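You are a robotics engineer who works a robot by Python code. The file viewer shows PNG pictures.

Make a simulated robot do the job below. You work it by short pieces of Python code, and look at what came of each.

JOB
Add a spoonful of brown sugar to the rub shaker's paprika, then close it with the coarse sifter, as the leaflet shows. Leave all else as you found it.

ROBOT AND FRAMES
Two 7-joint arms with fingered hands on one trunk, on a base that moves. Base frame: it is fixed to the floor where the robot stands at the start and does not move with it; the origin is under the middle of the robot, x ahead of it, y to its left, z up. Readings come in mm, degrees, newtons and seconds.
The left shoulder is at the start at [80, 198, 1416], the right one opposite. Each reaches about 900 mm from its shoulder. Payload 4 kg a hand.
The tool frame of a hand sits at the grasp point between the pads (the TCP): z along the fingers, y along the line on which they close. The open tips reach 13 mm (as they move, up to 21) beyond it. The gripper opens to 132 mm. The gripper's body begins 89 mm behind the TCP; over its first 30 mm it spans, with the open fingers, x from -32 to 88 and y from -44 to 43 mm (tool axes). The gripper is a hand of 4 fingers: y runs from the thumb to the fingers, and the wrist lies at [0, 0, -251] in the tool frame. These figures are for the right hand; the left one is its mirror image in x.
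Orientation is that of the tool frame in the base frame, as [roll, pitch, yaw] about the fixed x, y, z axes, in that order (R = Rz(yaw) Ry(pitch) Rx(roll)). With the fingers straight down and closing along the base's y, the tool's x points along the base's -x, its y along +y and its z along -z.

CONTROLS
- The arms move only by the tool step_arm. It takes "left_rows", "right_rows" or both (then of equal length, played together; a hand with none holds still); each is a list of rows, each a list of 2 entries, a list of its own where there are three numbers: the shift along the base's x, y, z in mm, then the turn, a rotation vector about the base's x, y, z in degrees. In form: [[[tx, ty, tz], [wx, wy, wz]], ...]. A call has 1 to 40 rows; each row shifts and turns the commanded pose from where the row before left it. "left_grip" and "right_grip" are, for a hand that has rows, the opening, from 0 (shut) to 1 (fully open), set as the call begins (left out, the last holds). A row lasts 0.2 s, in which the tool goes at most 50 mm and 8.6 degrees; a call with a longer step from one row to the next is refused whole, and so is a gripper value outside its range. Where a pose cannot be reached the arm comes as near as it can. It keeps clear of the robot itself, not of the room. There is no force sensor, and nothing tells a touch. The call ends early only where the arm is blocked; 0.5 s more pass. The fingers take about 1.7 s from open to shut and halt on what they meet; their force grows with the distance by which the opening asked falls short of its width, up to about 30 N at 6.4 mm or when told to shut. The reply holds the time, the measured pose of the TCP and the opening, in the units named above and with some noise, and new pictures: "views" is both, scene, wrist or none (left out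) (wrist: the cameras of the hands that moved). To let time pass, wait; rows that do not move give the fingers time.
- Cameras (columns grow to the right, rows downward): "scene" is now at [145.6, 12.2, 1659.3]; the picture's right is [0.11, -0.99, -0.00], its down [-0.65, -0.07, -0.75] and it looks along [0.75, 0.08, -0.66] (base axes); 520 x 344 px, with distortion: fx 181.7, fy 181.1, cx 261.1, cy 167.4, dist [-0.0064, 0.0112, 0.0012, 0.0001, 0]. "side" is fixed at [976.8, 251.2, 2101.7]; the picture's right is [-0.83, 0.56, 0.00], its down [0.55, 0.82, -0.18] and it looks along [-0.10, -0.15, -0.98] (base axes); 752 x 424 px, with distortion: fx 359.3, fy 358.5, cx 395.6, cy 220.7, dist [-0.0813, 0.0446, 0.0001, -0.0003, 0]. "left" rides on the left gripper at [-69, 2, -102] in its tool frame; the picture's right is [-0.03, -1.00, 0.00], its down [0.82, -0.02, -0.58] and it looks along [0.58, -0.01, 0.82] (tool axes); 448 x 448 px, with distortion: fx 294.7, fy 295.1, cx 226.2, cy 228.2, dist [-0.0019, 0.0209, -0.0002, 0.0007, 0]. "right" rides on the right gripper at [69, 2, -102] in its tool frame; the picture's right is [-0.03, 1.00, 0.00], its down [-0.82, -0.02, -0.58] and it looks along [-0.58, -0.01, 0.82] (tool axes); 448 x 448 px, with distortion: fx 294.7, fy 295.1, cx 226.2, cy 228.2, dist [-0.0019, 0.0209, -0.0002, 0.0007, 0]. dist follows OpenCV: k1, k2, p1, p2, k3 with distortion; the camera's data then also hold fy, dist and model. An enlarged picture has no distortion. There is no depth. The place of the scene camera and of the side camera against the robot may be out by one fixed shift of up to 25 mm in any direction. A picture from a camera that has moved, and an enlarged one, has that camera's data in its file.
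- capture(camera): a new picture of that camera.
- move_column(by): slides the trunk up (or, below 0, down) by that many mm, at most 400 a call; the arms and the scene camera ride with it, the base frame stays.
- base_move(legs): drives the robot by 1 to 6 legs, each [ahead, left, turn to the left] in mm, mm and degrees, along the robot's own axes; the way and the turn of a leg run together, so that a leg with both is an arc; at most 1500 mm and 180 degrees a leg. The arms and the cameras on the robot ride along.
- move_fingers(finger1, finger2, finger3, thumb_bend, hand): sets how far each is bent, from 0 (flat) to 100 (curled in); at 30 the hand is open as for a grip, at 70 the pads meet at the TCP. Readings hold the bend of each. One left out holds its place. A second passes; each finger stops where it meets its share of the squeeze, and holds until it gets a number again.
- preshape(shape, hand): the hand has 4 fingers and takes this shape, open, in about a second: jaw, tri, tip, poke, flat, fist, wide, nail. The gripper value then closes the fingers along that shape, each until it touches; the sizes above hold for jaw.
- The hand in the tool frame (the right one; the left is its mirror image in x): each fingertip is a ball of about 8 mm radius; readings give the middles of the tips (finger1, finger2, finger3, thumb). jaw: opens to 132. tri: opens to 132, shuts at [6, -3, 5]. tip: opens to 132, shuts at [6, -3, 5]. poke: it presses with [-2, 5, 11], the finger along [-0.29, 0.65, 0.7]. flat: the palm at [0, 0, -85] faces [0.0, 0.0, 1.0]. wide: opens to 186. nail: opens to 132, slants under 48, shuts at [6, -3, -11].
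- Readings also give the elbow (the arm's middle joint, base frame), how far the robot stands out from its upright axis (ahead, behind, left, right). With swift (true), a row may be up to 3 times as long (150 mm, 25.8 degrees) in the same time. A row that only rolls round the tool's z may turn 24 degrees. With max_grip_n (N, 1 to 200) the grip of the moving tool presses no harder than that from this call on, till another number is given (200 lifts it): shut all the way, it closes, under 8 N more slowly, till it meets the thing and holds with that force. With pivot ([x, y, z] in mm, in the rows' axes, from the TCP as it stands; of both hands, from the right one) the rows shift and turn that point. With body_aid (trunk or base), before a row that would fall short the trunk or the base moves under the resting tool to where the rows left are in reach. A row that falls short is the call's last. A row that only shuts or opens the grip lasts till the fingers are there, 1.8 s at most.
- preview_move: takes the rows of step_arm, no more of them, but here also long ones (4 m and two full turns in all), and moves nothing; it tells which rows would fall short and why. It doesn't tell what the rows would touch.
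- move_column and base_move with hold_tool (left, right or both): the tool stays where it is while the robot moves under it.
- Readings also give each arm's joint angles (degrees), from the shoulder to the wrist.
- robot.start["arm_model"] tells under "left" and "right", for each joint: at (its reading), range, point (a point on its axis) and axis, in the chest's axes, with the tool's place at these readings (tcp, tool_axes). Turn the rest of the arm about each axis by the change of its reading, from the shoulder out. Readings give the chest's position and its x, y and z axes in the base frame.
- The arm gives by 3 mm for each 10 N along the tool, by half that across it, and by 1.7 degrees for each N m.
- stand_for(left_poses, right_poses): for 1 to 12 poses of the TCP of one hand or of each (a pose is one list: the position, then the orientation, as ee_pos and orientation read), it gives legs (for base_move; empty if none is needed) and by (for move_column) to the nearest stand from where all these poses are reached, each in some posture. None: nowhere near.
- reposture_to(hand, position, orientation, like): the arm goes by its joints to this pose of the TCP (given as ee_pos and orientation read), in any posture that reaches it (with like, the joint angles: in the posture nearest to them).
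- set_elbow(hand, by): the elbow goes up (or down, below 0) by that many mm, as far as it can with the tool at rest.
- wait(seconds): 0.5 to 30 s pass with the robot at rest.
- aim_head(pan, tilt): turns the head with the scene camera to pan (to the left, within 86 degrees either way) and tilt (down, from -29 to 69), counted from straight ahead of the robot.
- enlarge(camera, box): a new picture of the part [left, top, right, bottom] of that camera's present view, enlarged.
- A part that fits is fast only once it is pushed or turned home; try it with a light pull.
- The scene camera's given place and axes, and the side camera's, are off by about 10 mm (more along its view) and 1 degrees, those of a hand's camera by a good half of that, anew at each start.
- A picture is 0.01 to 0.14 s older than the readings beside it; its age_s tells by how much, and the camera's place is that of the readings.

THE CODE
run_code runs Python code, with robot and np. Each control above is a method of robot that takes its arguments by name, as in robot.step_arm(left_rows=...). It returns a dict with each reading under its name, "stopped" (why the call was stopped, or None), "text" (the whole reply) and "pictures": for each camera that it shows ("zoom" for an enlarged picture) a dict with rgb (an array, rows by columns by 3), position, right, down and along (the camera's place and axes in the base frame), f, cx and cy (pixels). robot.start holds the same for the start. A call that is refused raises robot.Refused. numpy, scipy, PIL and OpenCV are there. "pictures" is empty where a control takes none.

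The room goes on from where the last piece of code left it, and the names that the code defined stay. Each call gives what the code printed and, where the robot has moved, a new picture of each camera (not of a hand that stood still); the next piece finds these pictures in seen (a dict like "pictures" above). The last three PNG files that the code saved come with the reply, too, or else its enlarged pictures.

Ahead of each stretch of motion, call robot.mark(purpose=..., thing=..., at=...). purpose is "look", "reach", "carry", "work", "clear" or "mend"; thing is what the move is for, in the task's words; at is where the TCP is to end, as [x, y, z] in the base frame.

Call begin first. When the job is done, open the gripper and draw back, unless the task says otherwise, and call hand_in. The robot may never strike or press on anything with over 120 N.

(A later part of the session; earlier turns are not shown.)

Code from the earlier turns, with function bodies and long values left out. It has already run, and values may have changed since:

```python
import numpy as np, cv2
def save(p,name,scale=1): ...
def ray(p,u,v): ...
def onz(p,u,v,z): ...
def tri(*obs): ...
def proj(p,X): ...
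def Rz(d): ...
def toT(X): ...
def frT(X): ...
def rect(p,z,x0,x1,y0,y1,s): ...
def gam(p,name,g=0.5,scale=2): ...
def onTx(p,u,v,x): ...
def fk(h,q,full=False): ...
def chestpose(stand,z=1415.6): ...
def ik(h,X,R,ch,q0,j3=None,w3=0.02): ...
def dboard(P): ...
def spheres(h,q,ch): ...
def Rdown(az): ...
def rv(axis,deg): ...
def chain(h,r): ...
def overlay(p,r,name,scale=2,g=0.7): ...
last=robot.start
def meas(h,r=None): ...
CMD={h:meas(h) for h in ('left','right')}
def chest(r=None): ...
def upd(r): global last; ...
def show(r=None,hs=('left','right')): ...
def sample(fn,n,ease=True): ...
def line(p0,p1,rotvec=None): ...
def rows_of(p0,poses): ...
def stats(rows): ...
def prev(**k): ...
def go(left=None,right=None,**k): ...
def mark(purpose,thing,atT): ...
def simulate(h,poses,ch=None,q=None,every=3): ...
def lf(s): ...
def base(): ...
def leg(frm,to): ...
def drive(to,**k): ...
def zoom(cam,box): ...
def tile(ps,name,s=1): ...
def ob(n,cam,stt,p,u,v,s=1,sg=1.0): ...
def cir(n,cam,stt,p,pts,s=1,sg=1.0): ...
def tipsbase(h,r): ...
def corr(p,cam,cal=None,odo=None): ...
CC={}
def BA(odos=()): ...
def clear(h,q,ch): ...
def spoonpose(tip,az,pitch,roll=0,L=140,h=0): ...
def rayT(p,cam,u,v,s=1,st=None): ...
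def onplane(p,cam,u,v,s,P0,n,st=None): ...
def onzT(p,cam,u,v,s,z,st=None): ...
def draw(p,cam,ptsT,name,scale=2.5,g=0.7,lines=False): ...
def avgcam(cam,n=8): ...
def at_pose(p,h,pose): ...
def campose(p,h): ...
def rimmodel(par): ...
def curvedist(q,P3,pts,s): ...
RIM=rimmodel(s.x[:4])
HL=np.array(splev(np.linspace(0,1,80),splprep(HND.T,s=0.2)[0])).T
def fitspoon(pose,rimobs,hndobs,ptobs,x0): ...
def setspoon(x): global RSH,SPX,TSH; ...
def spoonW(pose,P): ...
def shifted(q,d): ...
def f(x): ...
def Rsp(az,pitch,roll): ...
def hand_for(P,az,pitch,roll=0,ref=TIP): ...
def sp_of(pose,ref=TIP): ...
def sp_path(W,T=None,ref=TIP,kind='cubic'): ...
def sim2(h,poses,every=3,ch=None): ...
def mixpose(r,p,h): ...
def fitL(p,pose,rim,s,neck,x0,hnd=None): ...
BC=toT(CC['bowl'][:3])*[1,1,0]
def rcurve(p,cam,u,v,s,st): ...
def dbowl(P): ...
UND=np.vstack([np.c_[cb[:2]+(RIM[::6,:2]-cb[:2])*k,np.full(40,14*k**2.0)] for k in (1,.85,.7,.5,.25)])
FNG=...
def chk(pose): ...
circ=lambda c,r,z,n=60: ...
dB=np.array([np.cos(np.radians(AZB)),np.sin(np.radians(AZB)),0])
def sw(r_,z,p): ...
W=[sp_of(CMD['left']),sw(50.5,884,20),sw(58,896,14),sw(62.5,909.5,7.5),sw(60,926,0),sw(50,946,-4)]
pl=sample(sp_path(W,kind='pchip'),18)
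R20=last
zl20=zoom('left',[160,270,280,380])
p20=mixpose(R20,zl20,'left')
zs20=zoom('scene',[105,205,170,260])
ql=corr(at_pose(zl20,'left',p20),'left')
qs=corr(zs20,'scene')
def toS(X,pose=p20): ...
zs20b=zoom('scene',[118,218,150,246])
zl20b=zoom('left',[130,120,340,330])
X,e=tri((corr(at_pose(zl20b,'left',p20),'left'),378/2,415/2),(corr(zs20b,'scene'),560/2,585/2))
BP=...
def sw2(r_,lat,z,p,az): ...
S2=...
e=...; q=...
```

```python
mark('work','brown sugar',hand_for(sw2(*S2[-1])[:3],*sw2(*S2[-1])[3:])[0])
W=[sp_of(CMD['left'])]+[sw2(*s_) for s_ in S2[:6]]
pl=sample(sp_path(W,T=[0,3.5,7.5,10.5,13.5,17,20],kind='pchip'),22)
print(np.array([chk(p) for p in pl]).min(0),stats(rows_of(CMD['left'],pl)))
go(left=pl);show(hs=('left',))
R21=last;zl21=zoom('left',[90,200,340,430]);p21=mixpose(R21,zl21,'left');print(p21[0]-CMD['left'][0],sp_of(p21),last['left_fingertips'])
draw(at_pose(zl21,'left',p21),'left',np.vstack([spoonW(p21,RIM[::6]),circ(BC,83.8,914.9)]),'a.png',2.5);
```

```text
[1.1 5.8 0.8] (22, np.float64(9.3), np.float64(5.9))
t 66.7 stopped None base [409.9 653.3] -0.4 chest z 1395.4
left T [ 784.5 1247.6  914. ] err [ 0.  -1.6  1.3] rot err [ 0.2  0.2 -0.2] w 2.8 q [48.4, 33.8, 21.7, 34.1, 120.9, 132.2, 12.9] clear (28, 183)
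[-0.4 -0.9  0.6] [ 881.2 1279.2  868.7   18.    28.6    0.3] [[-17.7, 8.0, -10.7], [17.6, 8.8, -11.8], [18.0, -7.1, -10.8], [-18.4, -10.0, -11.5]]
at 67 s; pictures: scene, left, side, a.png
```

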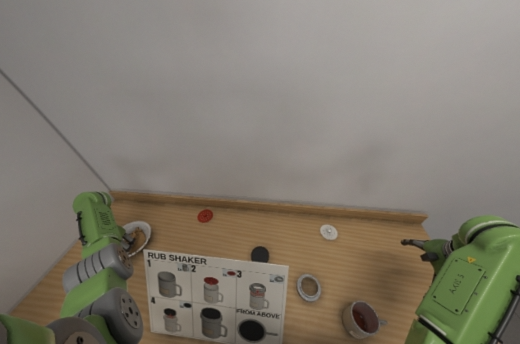

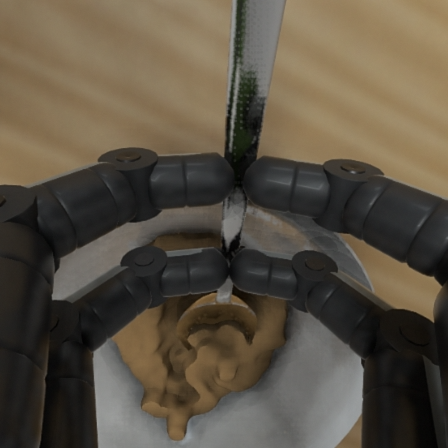

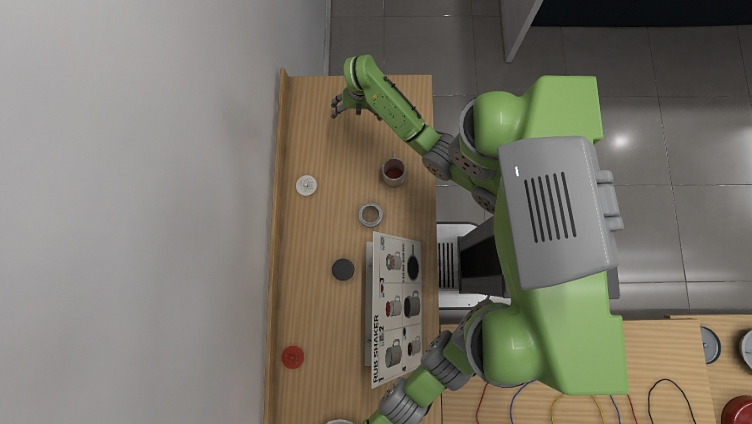

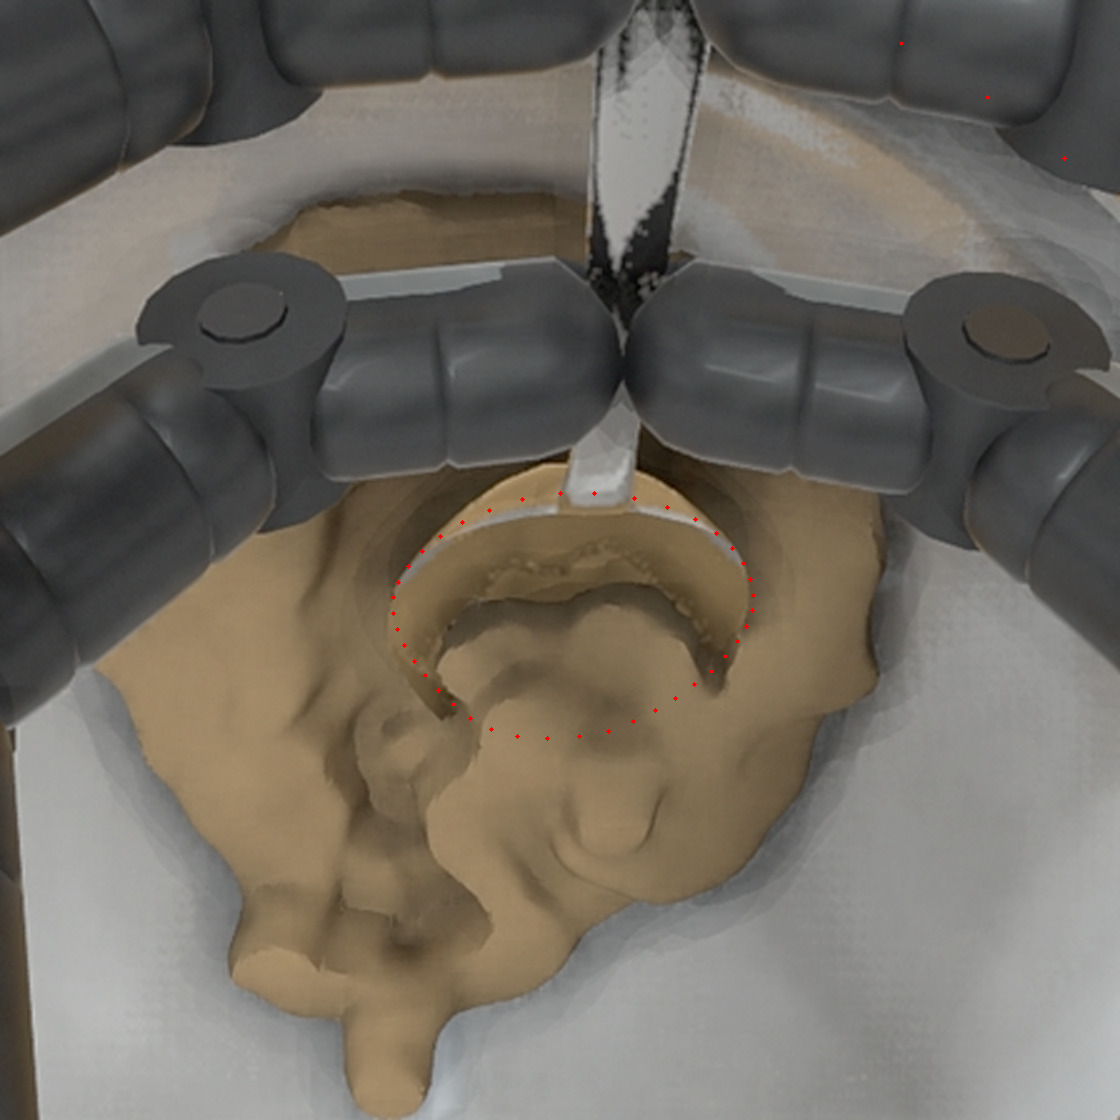

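```python
S3=[(40,18,874.3,26,18),(49.5,19,884.5,20.5,18),(58,20,896.5,15,18),(63.5,20,909.5,9,18),(61,18,927,1.5,16),(48,10,950,-7,12)]
W=[sp_of(CMD['left'])]+[sw2(*s_) for s_ in S3]
pl=sample(sp_path(W,kind='pchip'),22)
print(np.array([chk(p) for p in pl]).min(0),stats(rows_of(CMD['left'],pl)))
go(left=pl);show(hs=('left',))
R22=last;zl22=zoom('left',[160,270,280,390]);p22=mixpose(R22,zl22,'left');print(p22[0]-CMD['left'][0],sp_of(p22),last['left_fingertips'])
draw(at_pose(zl22,'left',p22),'left',np.vstack([spoonW(p22,RIM[::6])]),'a.png',2);
zs22=zoom('scene',[105,210,165,255]);draw(zs22,'scene',np.vstack([spoonW(p22,RIM[::6]),circ(BC,83.8,914.9)]),'b.png',2.5,0.8);
```

```text
[1.4 4.5 1.7] (22, np.float64(3.8), np.float64(2.2))
t 75.2 stopped None base [409.9 653.3] -0.4 chest z 1395.4
left T [ 794.9 1252.8  928.9] err [-0.3 -0.7  2. ] rot err [0.2 0.4 0.1] w 3.4 q [58.4, 6.1, 29.7, 71.4, 152.7, 115.6, 10.9] clear (44, 270)
[-0.7 -1.2  0.9] [ 901.2 1274.7  950.2   12.1   -6.6    0.3] [[-18.3, 9.4, -11.0], [17.6, 8.8, -11.8], [18.0, -7.1, -10.8], [-18.4, -10.0, -11.5]]
at 76 s; pictures: scene, left, side, a.png, b.png
```

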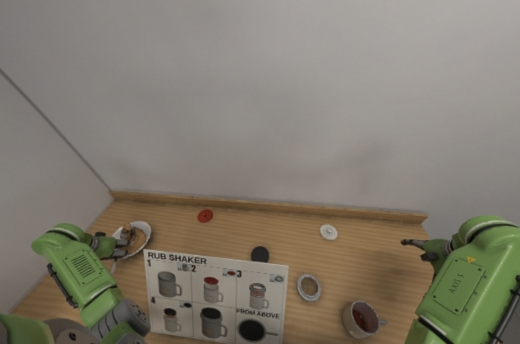

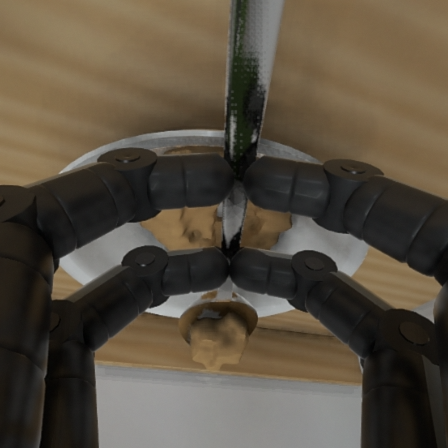

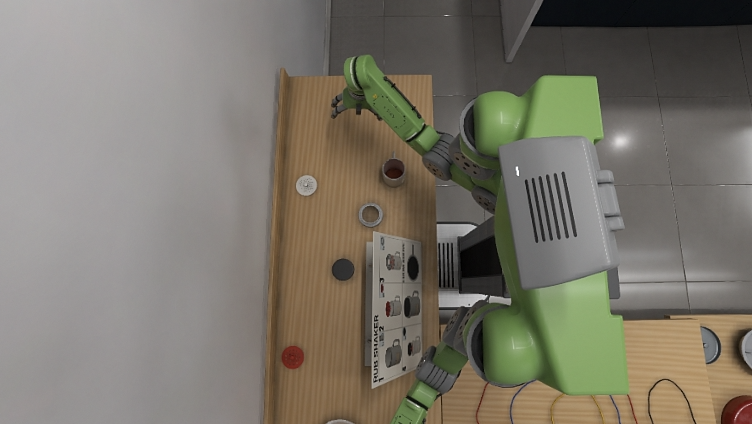

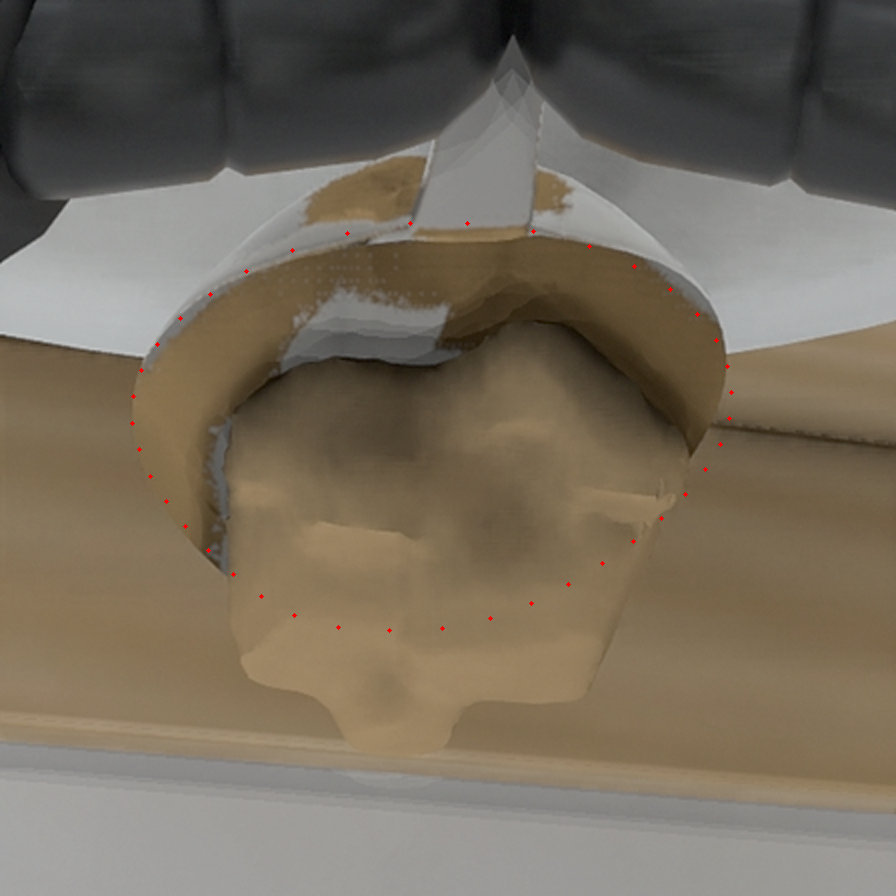

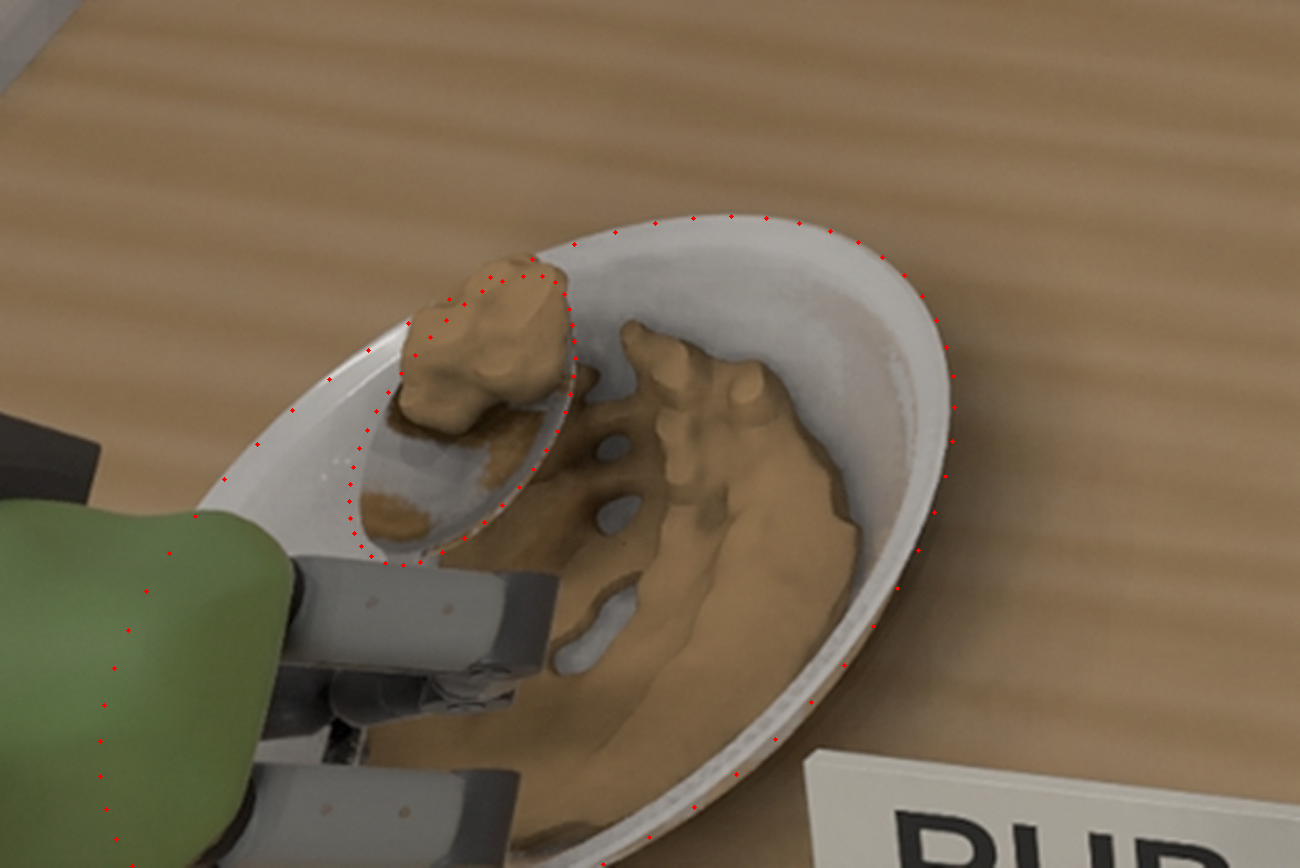

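```python
setspoon(np.array([0.4,0.8,-6.9,-2.5,-9.8,3.4]))
SK=toT(CC['shaker'][:3]);print(SK)
HEAP=np.array([182,0,16.])
def sp_ofH(p): return sp_of(p,HEAP)
w0=sp_ofH(CMD['left']);print(w0)
W=[w0,[890,1262,985,12,-14,0],[965,1150,1075,8,-13,0],[1030,950,1125,5,-12,0],[1020,720,1125,3,-12,0],[900,490,1080,5,-12,0],[745,385,1025,12,-11,0],np.r_[SK[:2],992,15,-8,0]]
carry=sp_path(W,ref=HEAP)
pc=sample(carry,44,0.15)
sim2('left',pc,3);print(stats(rows_of(CMD['left'],pc)))
def pts_hand(pose): return np.vstack([spoonW(pose,HL[::8]),spoonW(pose,RIM[::20]),pose[0]+FNG[:,:3]@pose[1].T])
print('spoon/fingers to board',min(dboard(pts_hand(p)).min() for p in pc),'max x',max(pts_hand(p)[:,0].max() for p in pc))
# tipping
def dshaker(P):
    r=np.linalg.norm((P-SK)[:,:2],axis=1);dr=np.maximum(np.abs(r-36.6)-1.6,0);dz=np.maximum(P[:,2]-SK[2]-1,0)
    return np.hypot(dr,dz)
def tip_pose(Rs,xy,margin,zmin):
    Rh=Rs@RSH.T
    for z in np.arange(1000,zmin-1,-1.):
        pose=(np.r_[xy,z]-Rh@(TSH+RSH@HEAP),Rh)
        d=min(dshaker(spoonW(pose,UND)).min(),dshaker(spoonW(pose,HL)).min()-3,(dshaker(pose[0]+FNG[:,:3]@pose[1].T)-FNG[:,3]).min())
        if d<margin: break
        ok=pose;zz_=z
    return ok,zz_
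OR=[(15,-8,0),(25,15,-5),(42,40,-10),(65,65,-10),(90,88,-5),(105,108,0)]
q=np.array([-70,10,40,50,130,120,100.])
for az,p,r_ in OR:
    P,z=tip_pose(Rsp(az,p,r_),SK[:2],6,940);q,e=ik('left',*P,chest(),q);print((az,p,r_),z,P[0],P[0]-251*P[1][:,2],q,round(e,1),clear('left',q,chest()))
```

```text
[682.3 369.3 965.6]
[ 884.4 1271.5  950.8   11.9   -7.5   -1.7]
0 [ 795.7 1253.1  928.4] [ 58.8  -2.   48.2  56.2 157.1 108.5  13.2] 0.0 (54, 271) 47 64
3 [ 804.  1244.9  950.8] [ 59.1  -8.7  53.   61.1 162.  105.1  15.2] 0.0 (62, 266) 53 62
6 [ 835.9 1204.9  999. ] [ 53.5 -15.1  59.8  67.8 160.1 108.9  19.1] 0.0 (54, 236) 48 58
9 [ 882.3 1129.9 1047. ] [ 40.6 -13.3  63.3  71.3 145.4 125.7  20.3] 0.0 (37, 187) 25 51
12 [ 917.7 1046.9 1076.9] [ 27.5 -13.3  66.   74.  134.8 135.3  24.1] 0.0 (29, 151) 12 48
15 [ 939.1  959.2 1092.4] [ 14.  -15.9  68.6  76.6 128.4 137.4  33.1] 0.0 (28, 130) 11 49
18 [ 947.3  867.  1098.9] [ -0.4 -16.8  69.5  77.5 121.8 139.   42.8] 0.0 (29, 123) 11 50
21 [ 941.8  773.1 1098.1] [-14.9 -14.8  68.4  76.4 114.9 141.4  51.9] 0.0 (29, 128) 12 50
24 [ 921.5  680.8 1090.1] [-28.7 -11.2  65.7  73.7 109.1 143.2  61.8] 0.0 (31, 148) 15 51
27 [ 886.   593.2 1075.8] [-42.   -6.5  61.9  69.9 105.  143.7  73.3] 0.0 (30, 184) 25 30
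30 [ 835.3  512.6 1057.1] [-54.5  -0.6  56.8  64.8 102.2 143.4  86.6] 0.0 (58, 234) 47 70
33 [ 770.3  441.5 1035.8] [-66.5   6.8  50.5  58.5 100.5 142.8 101.6] 0.0 (88, 299) 80 99
36 [ 694.5  385.8 1010.1] [-76.8  15.4  42.9  50.9 101.8 141.4 118. ] 0.0 (131, 375) 123 139
39 [627.4 356.6 982.5] [-83.6  21.5  37.1  45.1 107.4 138.2 132.7] 0.0 (160, 440) 151 171
42 [596.4 347.4 968.3] [-86.2  23.8  34.6  42.6 111.5 135.7 139.7] 0.0 (171, 470) 161 183
43 [594.4 346.8 967.3] [-86.4  23.9  34.4  42.4 111.8 135.5 140.2] 0.0 (172, 472) 162 184
(44, np.float64(34.0), np.float64(2.7))
spoon/fingers to board 57.29378055706743 max x 1052.1400843740523
(15, -8, 0) 988.0 [594.4 346.8 963.3] [ 523.8  315.3 1202.1] [-86.4  23.9  34.1  42.1 112.5 134.4 141.1] 0.0 (171, 472)
(25, 15, -5) 977.0 [597.8 329.9 989.7] [ 614.7  348.2 1239.4] [-76.   18.5  40.6  48.6 136.6 132.  148.3] 0.0 (129, 430)
(42, 40, -10) 965.0 [ 624.2  315.6 1015.9] [ 696.6  422.5 1231.1] [-64.3  31.   -5.6  93.6 162.  126.3 168. ] 1.0 (54, 349)
(65, 65, -10) 940.0 [ 662.   323.4 1019.5] [ 720.4  521.9 1161.7] [-56.5  32.4 -12.  104.4 162.  132.8 170. ] 97.3 (29, 305)
(90, 88, -5) 940.0 [ 682.2  354.1 1032.8] [ 672.8  599.7 1083.8] [-49.   26.9 -12.1 118.1 162.  138.3 170. ] 180.8 (21, 292)
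(105, 108, 0) 940.0 [ 676.7  385.9 1032.4] [624.2 628.7 996.3] [-46.8  19.8 -12.1 131.3 162.  137.1 170. ] 240.5 (37, 320)
at 76 s; pictures: none, as the robot has not moved
```

```python
def selfd(ql,qr,ch):
    A=spheres('left',ql,ch);B=spheres('right',qr,ch)
    d=(np.linalg.norm(A[:,None,:3]-B[None,:,:3],axis=-1)-A[:,None,3]-B[None,:,3]).min()
    L=(A[12:,:3]-ch[0])@ch[1];col=np.linalg.norm(np.maximum(np.stack([L[:,0]-0,np.abs(L[:,1])-160],1),0),axis=1)-A[12:,3]
    return round(float(d)),round(float(col.min()))
RAS=(np.array([640,-190,1120.]),rv([1,0.3,0],-14)@Rdown(-140))
qr,e=ik('right',*RAS,chest(),last['right_joint angles']);print('right',qr,e)
for OR in ([(-100,-10,0),(-100,10,15),(-102,28,38),(-105,42,65),(-108,50,90),(-110,52,112),(-110,52,125)],[(-115,-10,0),(-115,10,15),(-118,28,38),(-120,42,65),(-122,50,90),(-124,52,112),(-124,52,125)]):
  q=np.array([-55,10,40,50,140,120,10.])
  for az,p,r_ in OR:
    P,z=tip_pose(Rsp(az,p,r_),SK[:2],6,945);q,e=ik('left',*P,chest(),q);print((az,p,r_),z,P[0],P[0]-251*P[1][:,2],q,round(e,1),clear('left',q,chest())[0],selfd(q,qr,chest()))
```

```text
right [ 77.2  51.9  25.3  33.3 140.6 119.2 -67.5] 4.805470943149738e-12
(-100, -10, 0) 989.0 [699.  457.5 961.2] [ 701.7  543.  1197.1] [-55.4 -21.7  61.3  69.3 154.5 113.1  14.2] 0.0 17 (172, 65)
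(-100, 10, 15) 980.0 [702.7 460.9 985.2] [ 628.2  474.9 1224.5] [-69.8 -13.8  59.3  67.3 117.9 129.5   9. ] 0.0 46 (72, 60)
(-102, 28, 38) 972.0 [ 708.2  452.1 1008.2] [ 539.6  436.3 1193.4] [-83.2  -9.8  54.6  62.6  91.  127.5   4. ] 0.0 85 (31, 38)
(-105, 42, 65) 969.0 [ 711.7  435.9 1028.4] [ 482.4  465.2 1126.2] [-91.2 -17.3  53.5  61.5  79.9 106.    8.9] 0.0 101 (102, 20)
(-108, 50, 90) 965.0 [ 711.8  421.8 1037.2] [ 488.1  532.9 1061.8] [-90.4 -31.   55.1  63.1  73.7  75.4  23.1] 0.0 89 (183, 23)
(-110, 52, 112) 962.0 [ 710.4  415.6 1038.9] [ 536.3  593.8 1008.3] [-79.9 -39.3  54.1  62.1  49.5  46.   56.3] 0.0 50 (220, 30)
(-110, 52, 125) 960.0 [ 708.4  414.4 1038.2] [574.5 618.1 978.2] [-70.1 -38.2  51.   59.   13.1  40.3  90.3] 0.0 9 (228, 33)
(-115, -10, 0) 989.0 [721.3 450.2 961.2] [ 746.   532.  1197.1] [-51.2 -12.2  56.2  64.2 156.1 119.   -6.8] 0.0 11 (198, 91)
(-115, 10, 15) 980.0 [725.7 452.5 985.2] [ 657.4  485.2 1224.5] [-65.4 -13.4  59.   67.  126.2 122.6  -4.5] 0.0 46 (97, 68)
(-118, 28, 38) 972.0 [ 730.1  441.7 1008.2] [ 563.6  473.1 1193.4] [-79.  -18.6  59.4  67.4 106.  109.1  -0.6] 0.0 69 (60, 40)
(-120, 42, 65) 969.0 [ 728.   426.  1028.4] [ 514.1  513.7 1126.2] [-86.  -30.   59.8  67.8  94.4  82.2  10.3] 0.0 80 (129, 26)
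(-122, 50, 90) 965.0 [ 723.6  413.1 1037.2] [ 533.5  575.  1061.8] [-81.1 -40.9  59.3  67.3  81.3  47.3  31.4] 0.0 67 (202, 30)
(-124, 52, 112) 962.0 [ 720.7  407.4 1038.9] [ 594.9  622.4 1008.3] [-65.4 -41.6  55.   63.    9.8  24.7 106. ] 0.0 4 (229, 33)
(-124, 52, 125) 960.0 [ 718.5  406.8 1038.2] [637.9 636.8 978.2] [-55.3 -35.4  49.9  57.9 -37.   40.5 139.2] 0.0 -39 (236, 32)
at 76 s; pictures: none, as the robot has not moved
```

```python
for OR in ([(-80,-10,0),(-80,10,14),(-80,28,36),(-80,42,62),(-78,48,88),(-74,50,110),(-70,50,125)],[(-65,-10,0),(-72,10,12),(-80,30,32),(-88,46,55),(-88,55,80),(-80,57,104),(-72,57,122)]):
  q=np.array([-55,10,40,50,140,120,10.])
  for az,p,r_ in OR:
    P,z=tip_pose(Rsp(az,p,r_),SK[:2],6,945);q,e=ik('left',*P,chest(),q);print((az,p,r_),z,'n_z',round(Rsp(az,p,r_)[2,2],2),P[0]-251*P[1][:,2],q,round(e,1),clear('left',q,chest())[0],selfd(q,qr,chest()))
W=[w0,[890,1262,988,10,-14,0],[960,1160,1085,-2,-13,0],[1010,960,1145,-20,-12,0],[975,700,1150,-42,-12,0],[860,480,1110,-58,-12,0],[730,385,1040,-65,-11,0],np.r_[SK[:2],993,-66,-10,0]]
carry=sp_path(W,ref=HEAP);pc=sample(carry,44,0.15)
sim2('left',pc,3);print(stats(rows_of(CMD['left'],pc)))
print('spoon/fingers to board',min(dboard(pts_hand(p)).min() for p in pc),'max x',max(pts_hand(p)[:,0].max() for p in pc))
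```

```text
(-80, -10, 0) 989.0 n_z 0.98 [ 641.1  539.1 1197.1] [-64.1 -29.2  65.   73.  148.  108.1  43.7] 0.0 35 (132, 44)
(-80, 10, 14) 980.0 n_z 0.96 [ 599.3  450.5 1225.7] [-74.7  -9.9  57.2  65.2 106.9 142.   23.7] 0.0 80 (39, 55)
(-80, 28, 36) 972.0 n_z 0.71 [ 531.5  376.6 1198. ] [-85.    6.2  45.5  53.5  67.1 160.3  -1.2] 0.0 120 (-10, 39)
(-80, 42, 62) 969.0 n_z 0.35 [ 466.8  365.2 1134.6] [-92.7  10.2  38.2  46.2  55.4 147.7  -2.7] 0.0 134 (53, 10)
(-78, 48, 88) 967.0 n_z 0.02 [ 432.6  411.1 1065.9] [-97.5   2.   38.1  46.1  52.3 127.4   6. ] 0.0 136 (138, -19)
(-74, 50, 110) 964.0 n_z -0.22 [ 430.2  460.1 1009.5] [-98.7  -5.7  38.1  46.1  46.7 112.8  14.6] 0.0 133 (180, -28)
(-70, 50, 125) 961.0 n_z -0.37 [439.6 491.1 972.3] [-98.   -9.3  36.9  44.9  40.  105.2  21. ] 0.0 125 (196, -24)
(-65, -10, 0) 989.0 n_z 0.98 [ 598.6  522.7 1197.1] [-71.7 -29.4  65.   73.  140.  108.7  64.7] 0.0 75 (101, 38)
(-72, 10, 12) 980.0 n_z 0.96 [ 596.4  440.2 1227.9] [-75.5  -7.4  55.9  63.9 104.2 147.8  28.6] 0.0 98 (30, 56)
(-80, 30, 32) 970.0 n_z 0.73 [ 546.7  366.3 1205.5] [-83.3   7.1  51.3  44.8  69.5 162.   -1.5] 0.0 122 (-18, 45)
(-88, 46, 55) 966.0 n_z 0.4 [ 483.2  366.  1151. ] [-90.8   9.2  40.1  48.1  60.7 144.8  -8.4] 0.0 136 (34, 20)
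(-88, 55, 80) 962.0 n_z 0.1 [ 447.   414.3 1090.3] [-95.7  -1.2  41.8  49.8  60.5 121.2  -1.2] 0.0 141 (114, -8)
(-80, 57, 104) 959.0 n_z -0.13 [ 437.4  458.7 1035.9] [-97.7  -8.6  41.8  49.8  54.7 107.5   7.8] 0.0 139 (163, -22)
(-72, 57, 122) 955.0 n_z -0.29 [440.5 486.6 995.8] [-97.8 -11.4  40.1  48.1  47.5 100.6  14.2] 0.0 132 (179, -22)
0 [ 795.6 1253.3  928.5] [ 58.9  -1.9  48.2  56.2 157.1 108.6  13. ] 0.0 (54, 271) 47 64
3 [ 802.7 1248.5  952. ] [ 59.7  -7.1  52.3  60.3 161.9 106.5  12.3] 0.0 (63, 268) 55 63
6 [ 832.7 1218.  1004.2] [ 56.  -10.4  57.7  65.7 160.9 113.    9.9] 0.0 (63, 240) 54 66
9 [ 876.8 1155.9 1058.1] [ 45.9  -6.2  60.2  68.2 146.9 131.9   2.8] 0.0 (42, 193) 29 57
12 [ 908.3 1083.5 1092.7] [ 36.2  -5.8  63.   71.  136.6 144.8  -3.7] 0.0 (35, 161) 20 54
15 [ 925.3 1005.4 1111.8] [ 26.8  -9.5  66.7  74.7 132.2 150.4  -5.9] 0.0 (37, 144) 24 57
18 [ 930.2  924.1 1121.2] [ 16.7 -13.7  69.8  77.8 129.6 153.1  -6. ] 0.0 (40, 139) 30 60
21 [ 924.6  841.5 1123.2] [  5.6 -17.1  71.9  79.9 127.7 154.   -4.2] 0.0 (41, 144) 33 63
24 [ 909.3  758.4 1118.9] [ -6.4 -19.6  72.9  80.9 127.8 151.7   1.1] 0.0 (44, 158) 32 65
27 [ 884.4  676.8 1109. ] [-19.  -21.3  72.9  80.9 130.  146.2  10. ] 0.0 (48, 182) 29 64
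30 [ 846.7  600.5 1093. ] [-31.7 -22.7  72.2  80.2 132.6 139.1  20.6] 0.0 (31, 218) 31 31
33 [ 793.3  534.1 1070.2] [-44.6 -24.6  71.3  79.3 134.9 131.4  32. ] 0.0 (-11, 271) -11 -11
36 [ 727.4  483.5 1035.7] [-57.4 -27.1  69.7  77.7 136.9 122.8  44.8] 0.0 (29, 336) 29 29
39 [672.4 459.  991.4] [-66.9 -29.1  67.2  75.2 139.1 114.   56.8] 0.0 (62, 390) 62 62
42 [648.4 452.2 966.8] [-70.9 -29.5  65.5  73.5 140.1 109.7  62.5] 0.0 (73, 414) 73 73
43 [646.8 451.7 965.2] [-71.2 -29.5  65.4  73.4 140.2 109.4  62.9] 0.0 (74, 415) 74 74
(44, np.float64(31.6), np.float64(3.3))
spoon/fingers to board 15.103269053677675 max x 1027.5103519037991
at 76 s; pictures: none, as the robot has not moved
```

```python
RAS=(np.array([640,-215,1140.]),rv([1,0.3,0],-14)@Rdown(-140))
qr,e=ik('right',*RAS,chest(),last['right_joint angles']);print('right',qr,e)
OR=[(-82,-10,0),(-90,10,14),(-96,28,36),(-99,42,62),(-99,49,88),(-96,52,110),(-91,52,125)]
q=np.array([-55,10,40,50,140,120,10.]);DP=[]
for az,p,r_ in OR:
    P,z=tip_pose(Rsp(az,p,r_),SK[:2],6,945);DP.append(P);q,e=ik('left',*P,chest(),q);print((az,p,r_),z,P[0]-251*P[1][:,2],q,round(e,1),clear('left',q,chest())[0],selfd(q,qr,chest()))
W=[w0,[890,1262,988,10,-14,0],[962,1160,1085,-2,-13,0],[1015,960,1145,-18,-12,0],[1010,700,1150,-36,-12,0],[930,450,1115,-52,-12,0],[800,355,1060,-68,-11,0],[712,360,1015,-78,-10,0],np.r_[SK[:2],994,-82,-10,0]]
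carry=sp_path(W,ref=HEAP);pc=sample(carry,48,0.15)
sim2('left',pc,3);print(stats(rows_of(CMD['left'],pc)))
print('spoon/fingers to board',min(dboard(pts_hand(p)).min() for p in pc),'max x',max(pts_hand(p)[:,0].max() for p in pc),'shaker',min(dshaker(pts_hand(p)).min() for p in pc))
prr=sample(line(CMD['right'],RAS),22)
print(robot.preview_move(left_rows=rows_of(CMD['left'],pc[:22]),right_rows=rows_of(CMD['right'],prr))['text'][:400])
print(robot.preview_move(left_rows=rows_of(CMD['left'],pc[1::2]+DP),right_rows=rows_of(CMD['right'],prr[1::2]+[RAS]*20))['text'][:400])
```

```text
right [ 77.7  64.8  16.5  24.5 144.4 112.3 -64.3] 5.441223669796397e-13
(-82, -10, 0) 989.0 [ 647.1  540.4 1197.1] [-63.1 -28.8  64.8  72.8 148.9 108.3  40.8] 0.0 31 (147, 45)
(-90, 10, 14) 980.0 [ 614.7  463.7 1225.7] [-72.2 -12.1  58.4  66.4 112.5 135.9  16.4] 0.0 59 (74, 58)
(-96, 28, 36) 972.0 [ 539.4  417.9 1198. ] [-83.5  -4.8  52.1  60.1  85.3 137.    2.9] 0.0 95 (47, 39)
(-99, 42, 62) 969.0 [ 477.2  435.6 1134.6] [-91.8  -9.6  50.   58.   74.6 118.4   5.1] 0.0 114 (113, 16)
(-99, 49, 88) 966.0 [ 463.9  496.1 1066.5] [-94.3 -21.7  51.1  59.1  68.6  93.6  17.1] 0.0 106 (200, 1)
(-96, 52, 110) 962.0 [ 482.4  546.2 1013. ] [-91.5 -29.4  50.3  58.3  56.9  74.9  32.5] 0.0 91 (238, 19)
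(-91, 52, 125) 960.0 [499.4 569.5 978.2] [-88.2 -30.4  47.8  55.8  42.6  68.9  44.7] 0.0 72 (247, 25)
0 [ 795.5 1253.3  928.3] [ 58.9  -1.8  48.1  56.1 157.  108.6  13. ] 0.0 (54, 271) 47 64
3 [ 801.7 1249.2  949.3] [ 59.7  -6.7  51.9  59.9 161.5 106.6  12.4] 0.0 (62, 268) 54 63
6 [ 827.8 1224.5  996.3] [ 57.  -10.2  56.7  65.3 162.  111.2  10.4] 0.0 (64, 245) 55 64
9 [ 872.3 1166.6 1050.8] [ 47.3  -6.5  59.7  67.7 149.2 128.9   4.3] 0.0 (44, 198) 32 57
12 [ 905.9 1096.3 1087.8] [ 37.5  -5.3  62.3  70.3 138.  142.7  -1.7] 0.0 (35, 163) 19 53
15 [ 925.8 1019.3 1109. ] [ 28.   -8.6  65.9  73.9 132.8 148.6  -3. ] 0.0 (36, 144) 20 55
18 [ 936.9  938.9 1119.4] [ 17.6 -12.2  68.8  76.8 130.4 150.5  -1. ] 0.0 (37, 133) 24 57
21 [ 941.5  856.4 1122.5] [  6.4 -13.7  69.9  77.9 128.6 150.6   2.7] 0.0 (37, 128) 25 57
24 [ 940.   771.9 1120.1] [ -5.5 -13.   69.3  77.3 128.  148.5   8.7] 0.0 (35, 128) 20 55
27 [ 931.9  685.6 1113.9] [-17.5 -10.4  67.3  75.3 128.7 144.3  17.2] 0.0 (33, 136) 18 53
30 [ 913.5  602.1 1103.2] [-28.6  -7.   64.4  72.4 130.6 138.5  26.1] 0.0 (32, 153) 17 51
33 [ 880.3  527.2 1086.1] [-38.7  -4.8  61.7  69.7 133.4 132.3  33.5] 0.0 (35, 185) 20 52
36 [ 829.4  467.6 1061.1] [-47.7  -5.2  59.9  67.9 136.9 126.1  38.2] 0.0 (33, 235) 33 33
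39 [ 765.1  437.9 1029.3] [-55.4 -10.5  60.5  68.5 140.3 120.9  40. ] 0.0 (45, 297) 45 45
42 [704.6 444.5 994.8] [-60.7 -20.8  63.4  71.4 144.  115.7  40.2] 0.0 (43, 355) 43 43
45 [676. 456. 971.] [-62.8 -27.5  64.9  72.9 147.6 110.5  40.3] 0.0 (34, 383) 34 34
47 [670.9 458.3 966.2] [-63.1 -28.8  65.1  73.1 148.3 109.4  40.3] 0.0 (32, 388) 32 32
(48, np.float64(30.8), np.float64(3.1))
spoon/fingers to board 59.268480080362615 max x 1036.292286790881 shaker 19.465066505455717
every row is in reach
left fingertips at the last pose, as now bent (base frame): [[1239.0, 206.0, 1126.0], [1257.0, 178.0, 1140.0], [1270.0, 186.0, 1140.0], [1255.0, 216.0, 1127.0]]
right fingertips at the last pose, as now bent (base frame): [[388.0, -466.0, 1120.0], [423.0, -462.0, 1117.0], [441.0, -605.0, 1149.0], [405.0, -609.0, 1153.0]]
every row is in reach
left fingertips at the last pose, as now bent (base frame): [[822.0, -14.0, 1046.0], [805.0, -28.0, 1017.0], [792.0, -30.0, 1026.0], [806.0, -17.0, 1056.0]]
right fingertips at the last pose, as now bent (base frame): [[387.0, -466.0, 1119.0], [423.0, -462.0, 1116.0], [441.0, -605.0, 1148.0], [405.0, -609.0, 1152.0]]
at 77 s; pictures: scene, side
```

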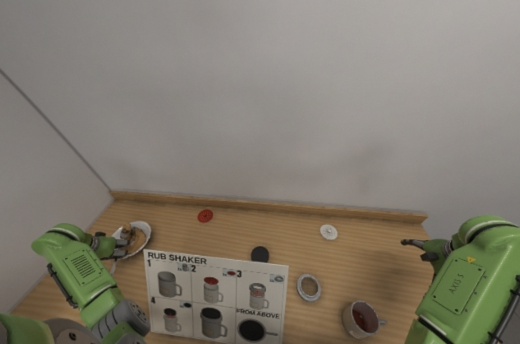

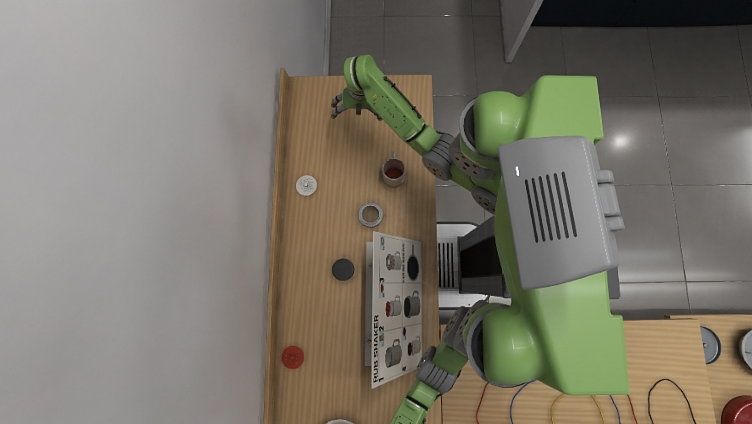

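```python
mark('carry','spoonful of brown sugar',DP[0][0])
W=[w0,[884,1266,992,10,-17,0]]
pl=sample(sp_path(W,ref=HEAP),7)
go(left=pl);show(hs=('left',))
R23=last;zl23=zoom('left',[160,270,280,390]);p23=mixpose(R23,zl23,'left')
draw(at_pose(zl23,'left',p23),'left',np.vstack([spoonW(p23,RIM[::6])]),'a.png',2);
zs23=zoom('scene',[95,200,165,255]);gam(zs23,'b.png',0.8,2)
w1=sp_ofH(CMD['left'])
W=[w1,[945,1180,1090,0,-14,0],[1012,960,1165,-18,-12,0],[1010,700,1170,-36,-12,0],[935,450,1130,-52,-12,0],[800,352,1068,-68,-11,0],[712,358,1018,-78,-10,0],np.r_[SK[:2],996,-82,-10,0]]
carry=sp_path(W,ref=HEAP);pc=sample(carry,40,0.2)
q=np.array(last['left_joint angles']);o=[]
for P in pc[::2]:
    q,e=ik('left',*P,chest(),q);q2,e2=ik('left',*P,chest(),q,j3=q[2]-30);o.append((clear('left',q,chest())[0],clear('left',q2,chest())[0]))
print(o,stats(rows_of(CMD['left'],pc)))
```

```text
t 78.9 stopped None base [409.9 653.3] -0.4 chest z 1397.4
left T [ 799.3 1251.5  953.5] err [-0.1 -0.7  0.1] rot err [0.1 0.5 0.1] w 2.7 q [61.5, 1.2, 30.5, 79.2, 162.1, 111.2, 10.0] clear (59, 273)
[(57, 51), (62, 51), (65, 50), (58, 41), (49, 26), (46, 28), (46, 38), (47, 44), (46, 44), (44, 41), (43, 34), (42, 24), (40, 13), (39, 12), (43, 18), (41, 36), (50, 50), (46, 46), (38, 38), (33, 33)] (40, np.float64(36.5), np.float64(3.7))
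at 79 s; pictures: scene, left, side, a.png, b.png
```

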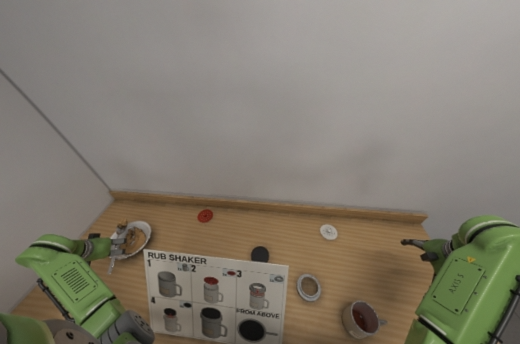

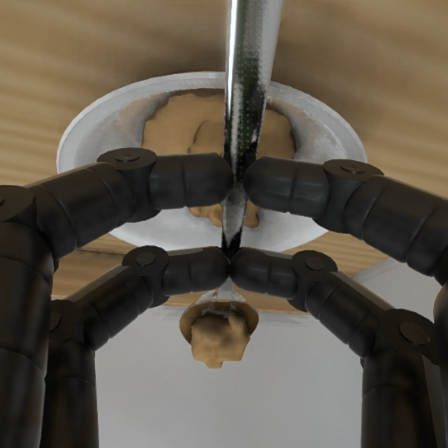

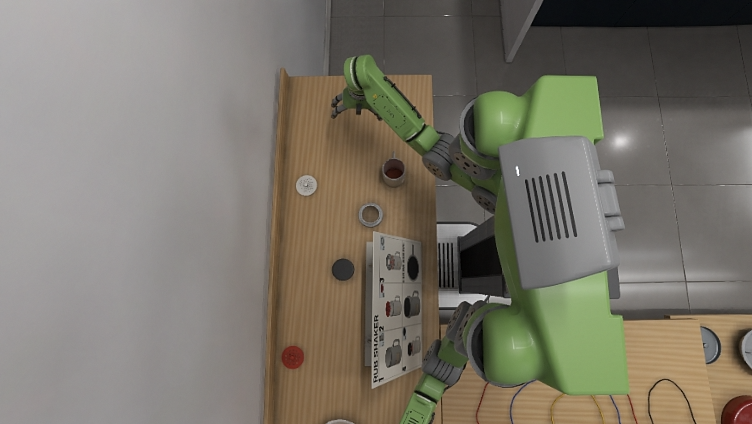

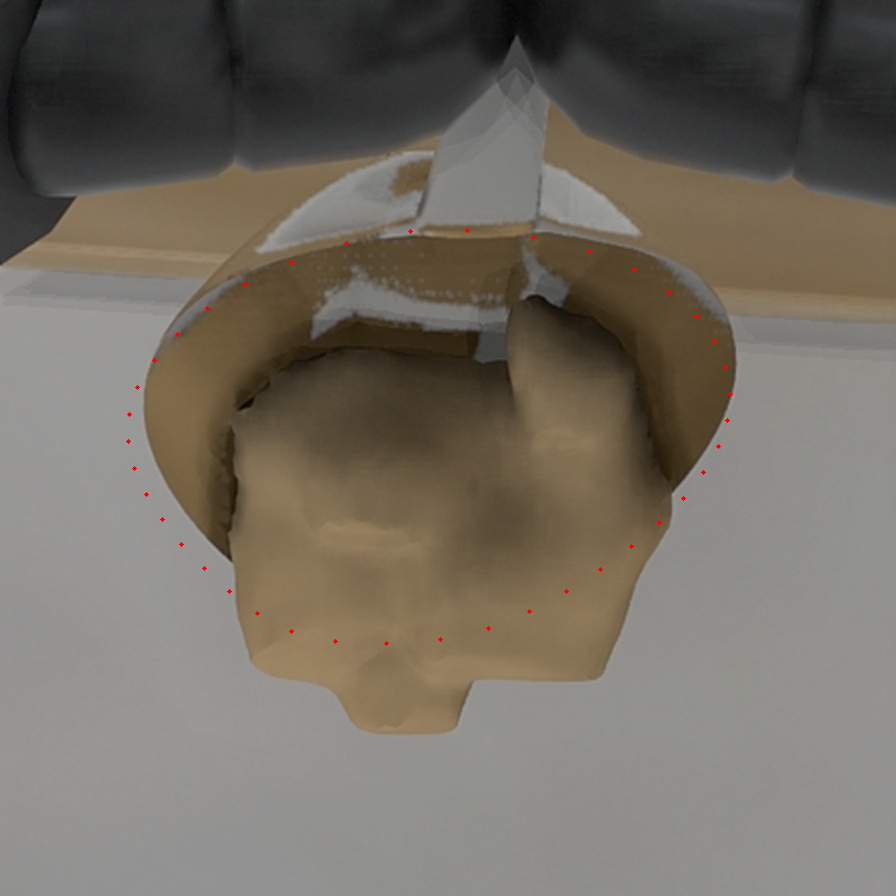

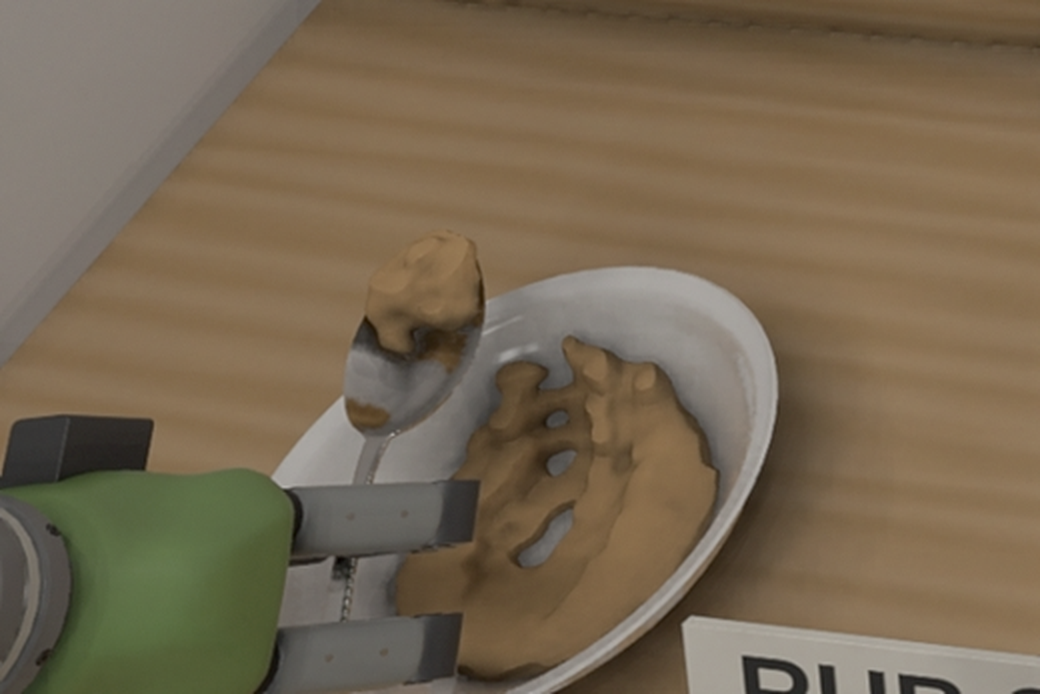

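```python
W=[w1,[945,1180,1095,0,-14,0],[1012,960,1175,-18,-12,0],[1015,700,1190,-36,-12,0],[945,450,1150,-52,-12,0],[805,350,1078,-68,-11,0],[712,358,1022,-78,-10,0],np.r_[SK[:2],998,-82,-10,0]]
carry=sp_path(W,ref=HEAP);pc=sample(carry,40,0.2)
q=np.array(last['left_joint angles']);o=[]
for P in pc[::2]:
    q,e=ik('left',*P,chest(),q);q2,e2=ik('left',*P,chest(),q,j3=q[2]-30);o.append((clear('left',q,chest())[0],clear('left',q2,chest())[0]))
print(o,stats(rows_of(CMD['left'],pc)))
prr=sample(line(CMD['right'],RAS),22)+[RAS]*18
t=robot.preview_move(left_rows=rows_of(CMD['left'],pc),right_rows=rows_of(CMD['right'],prr))['text'];print(t[:300])
if 'every row is in reach' in t and min(min(a) for a in o)>12:
    go(left=pc,right=prr);show()
    R24=last;zl24=zoom('left',[110,220,330,440]);p24=mixpose(R24,zl24,'left');print(p24[0]-CMD['left'][0],sp_ofH(p24))
    draw(at_pose(zl24,'left',p24),'left',np.vstack([spoonW(p24,RIM[::6]),circ(SK,38.1,SK[2])]),'a.png',2);
    zs24=zoom('scene',[325,280,405,344]);draw(zs24,'scene',np.vstack([spoonW(p24,RIM[::6]),circ(SK,38.1,SK[2])]),'b.png',2);
    zd24=zoom('side',[360,140,430,215]);draw(zd24,'side',np.vstack([spoonW(p24,RIM[::6]),circ(SK,38.1,SK[2])]),'c.png',1.5);
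```

```text
[(57, 51), (62, 51), (66, 50), (59, 41), (50, 27), (49, 34), (50, 47), (53, 53), (56, 56), (54, 54), (49, 48), (46, 39), (46, 27), (46, 16), (46, 21), (48, 35), (52, 52), (48, 48), (39, 39), (34, 34)] (40, np.float64(37.2), np.float64(3.5))
every row is in reach
left fingertips at the last pose, as now bent (base frame): [[811.0, 34.0, 975.0], [799.0, 2.0, 987.0], [813.0, -4.0, 987.0], [829.0, 27.0, 975.0]]
right fingertips at the last pose, as now bent (base frame): [[388.0, -466.0, 1120.0], [423.0, -462.0, 1117.0], [441.0, -605.0, 11
t 88.5 stopped None base [409.9 653.3] -0.4 chest z 1410.1
left T [671.2 457.2 970.4] err [ 0.3 -1.1  0.2] rot err [ 0.1 -0.   0.1] w 2.9 q [-62.9, -16.6, 40.4, 91.4, 144.2, 117.4, 36.2] clear (34, 388)
right T [ 640.6 -216.8 1139.2] err [ 0.6 -1.8 -0.8] rot err [-0.1  0.2 -0.1] w 131.9 q [77.4, 62.8, 17.4, 24.9, 144.8, 110.8, -63.3] clear (339, 414)
[ 0.  -0.7  0.3] [682.5 368.6 998.3 -81.9  -9.9   0. ]
at 89 s; pictures: scene, right, left, side, a.png, b.png, c.png
```

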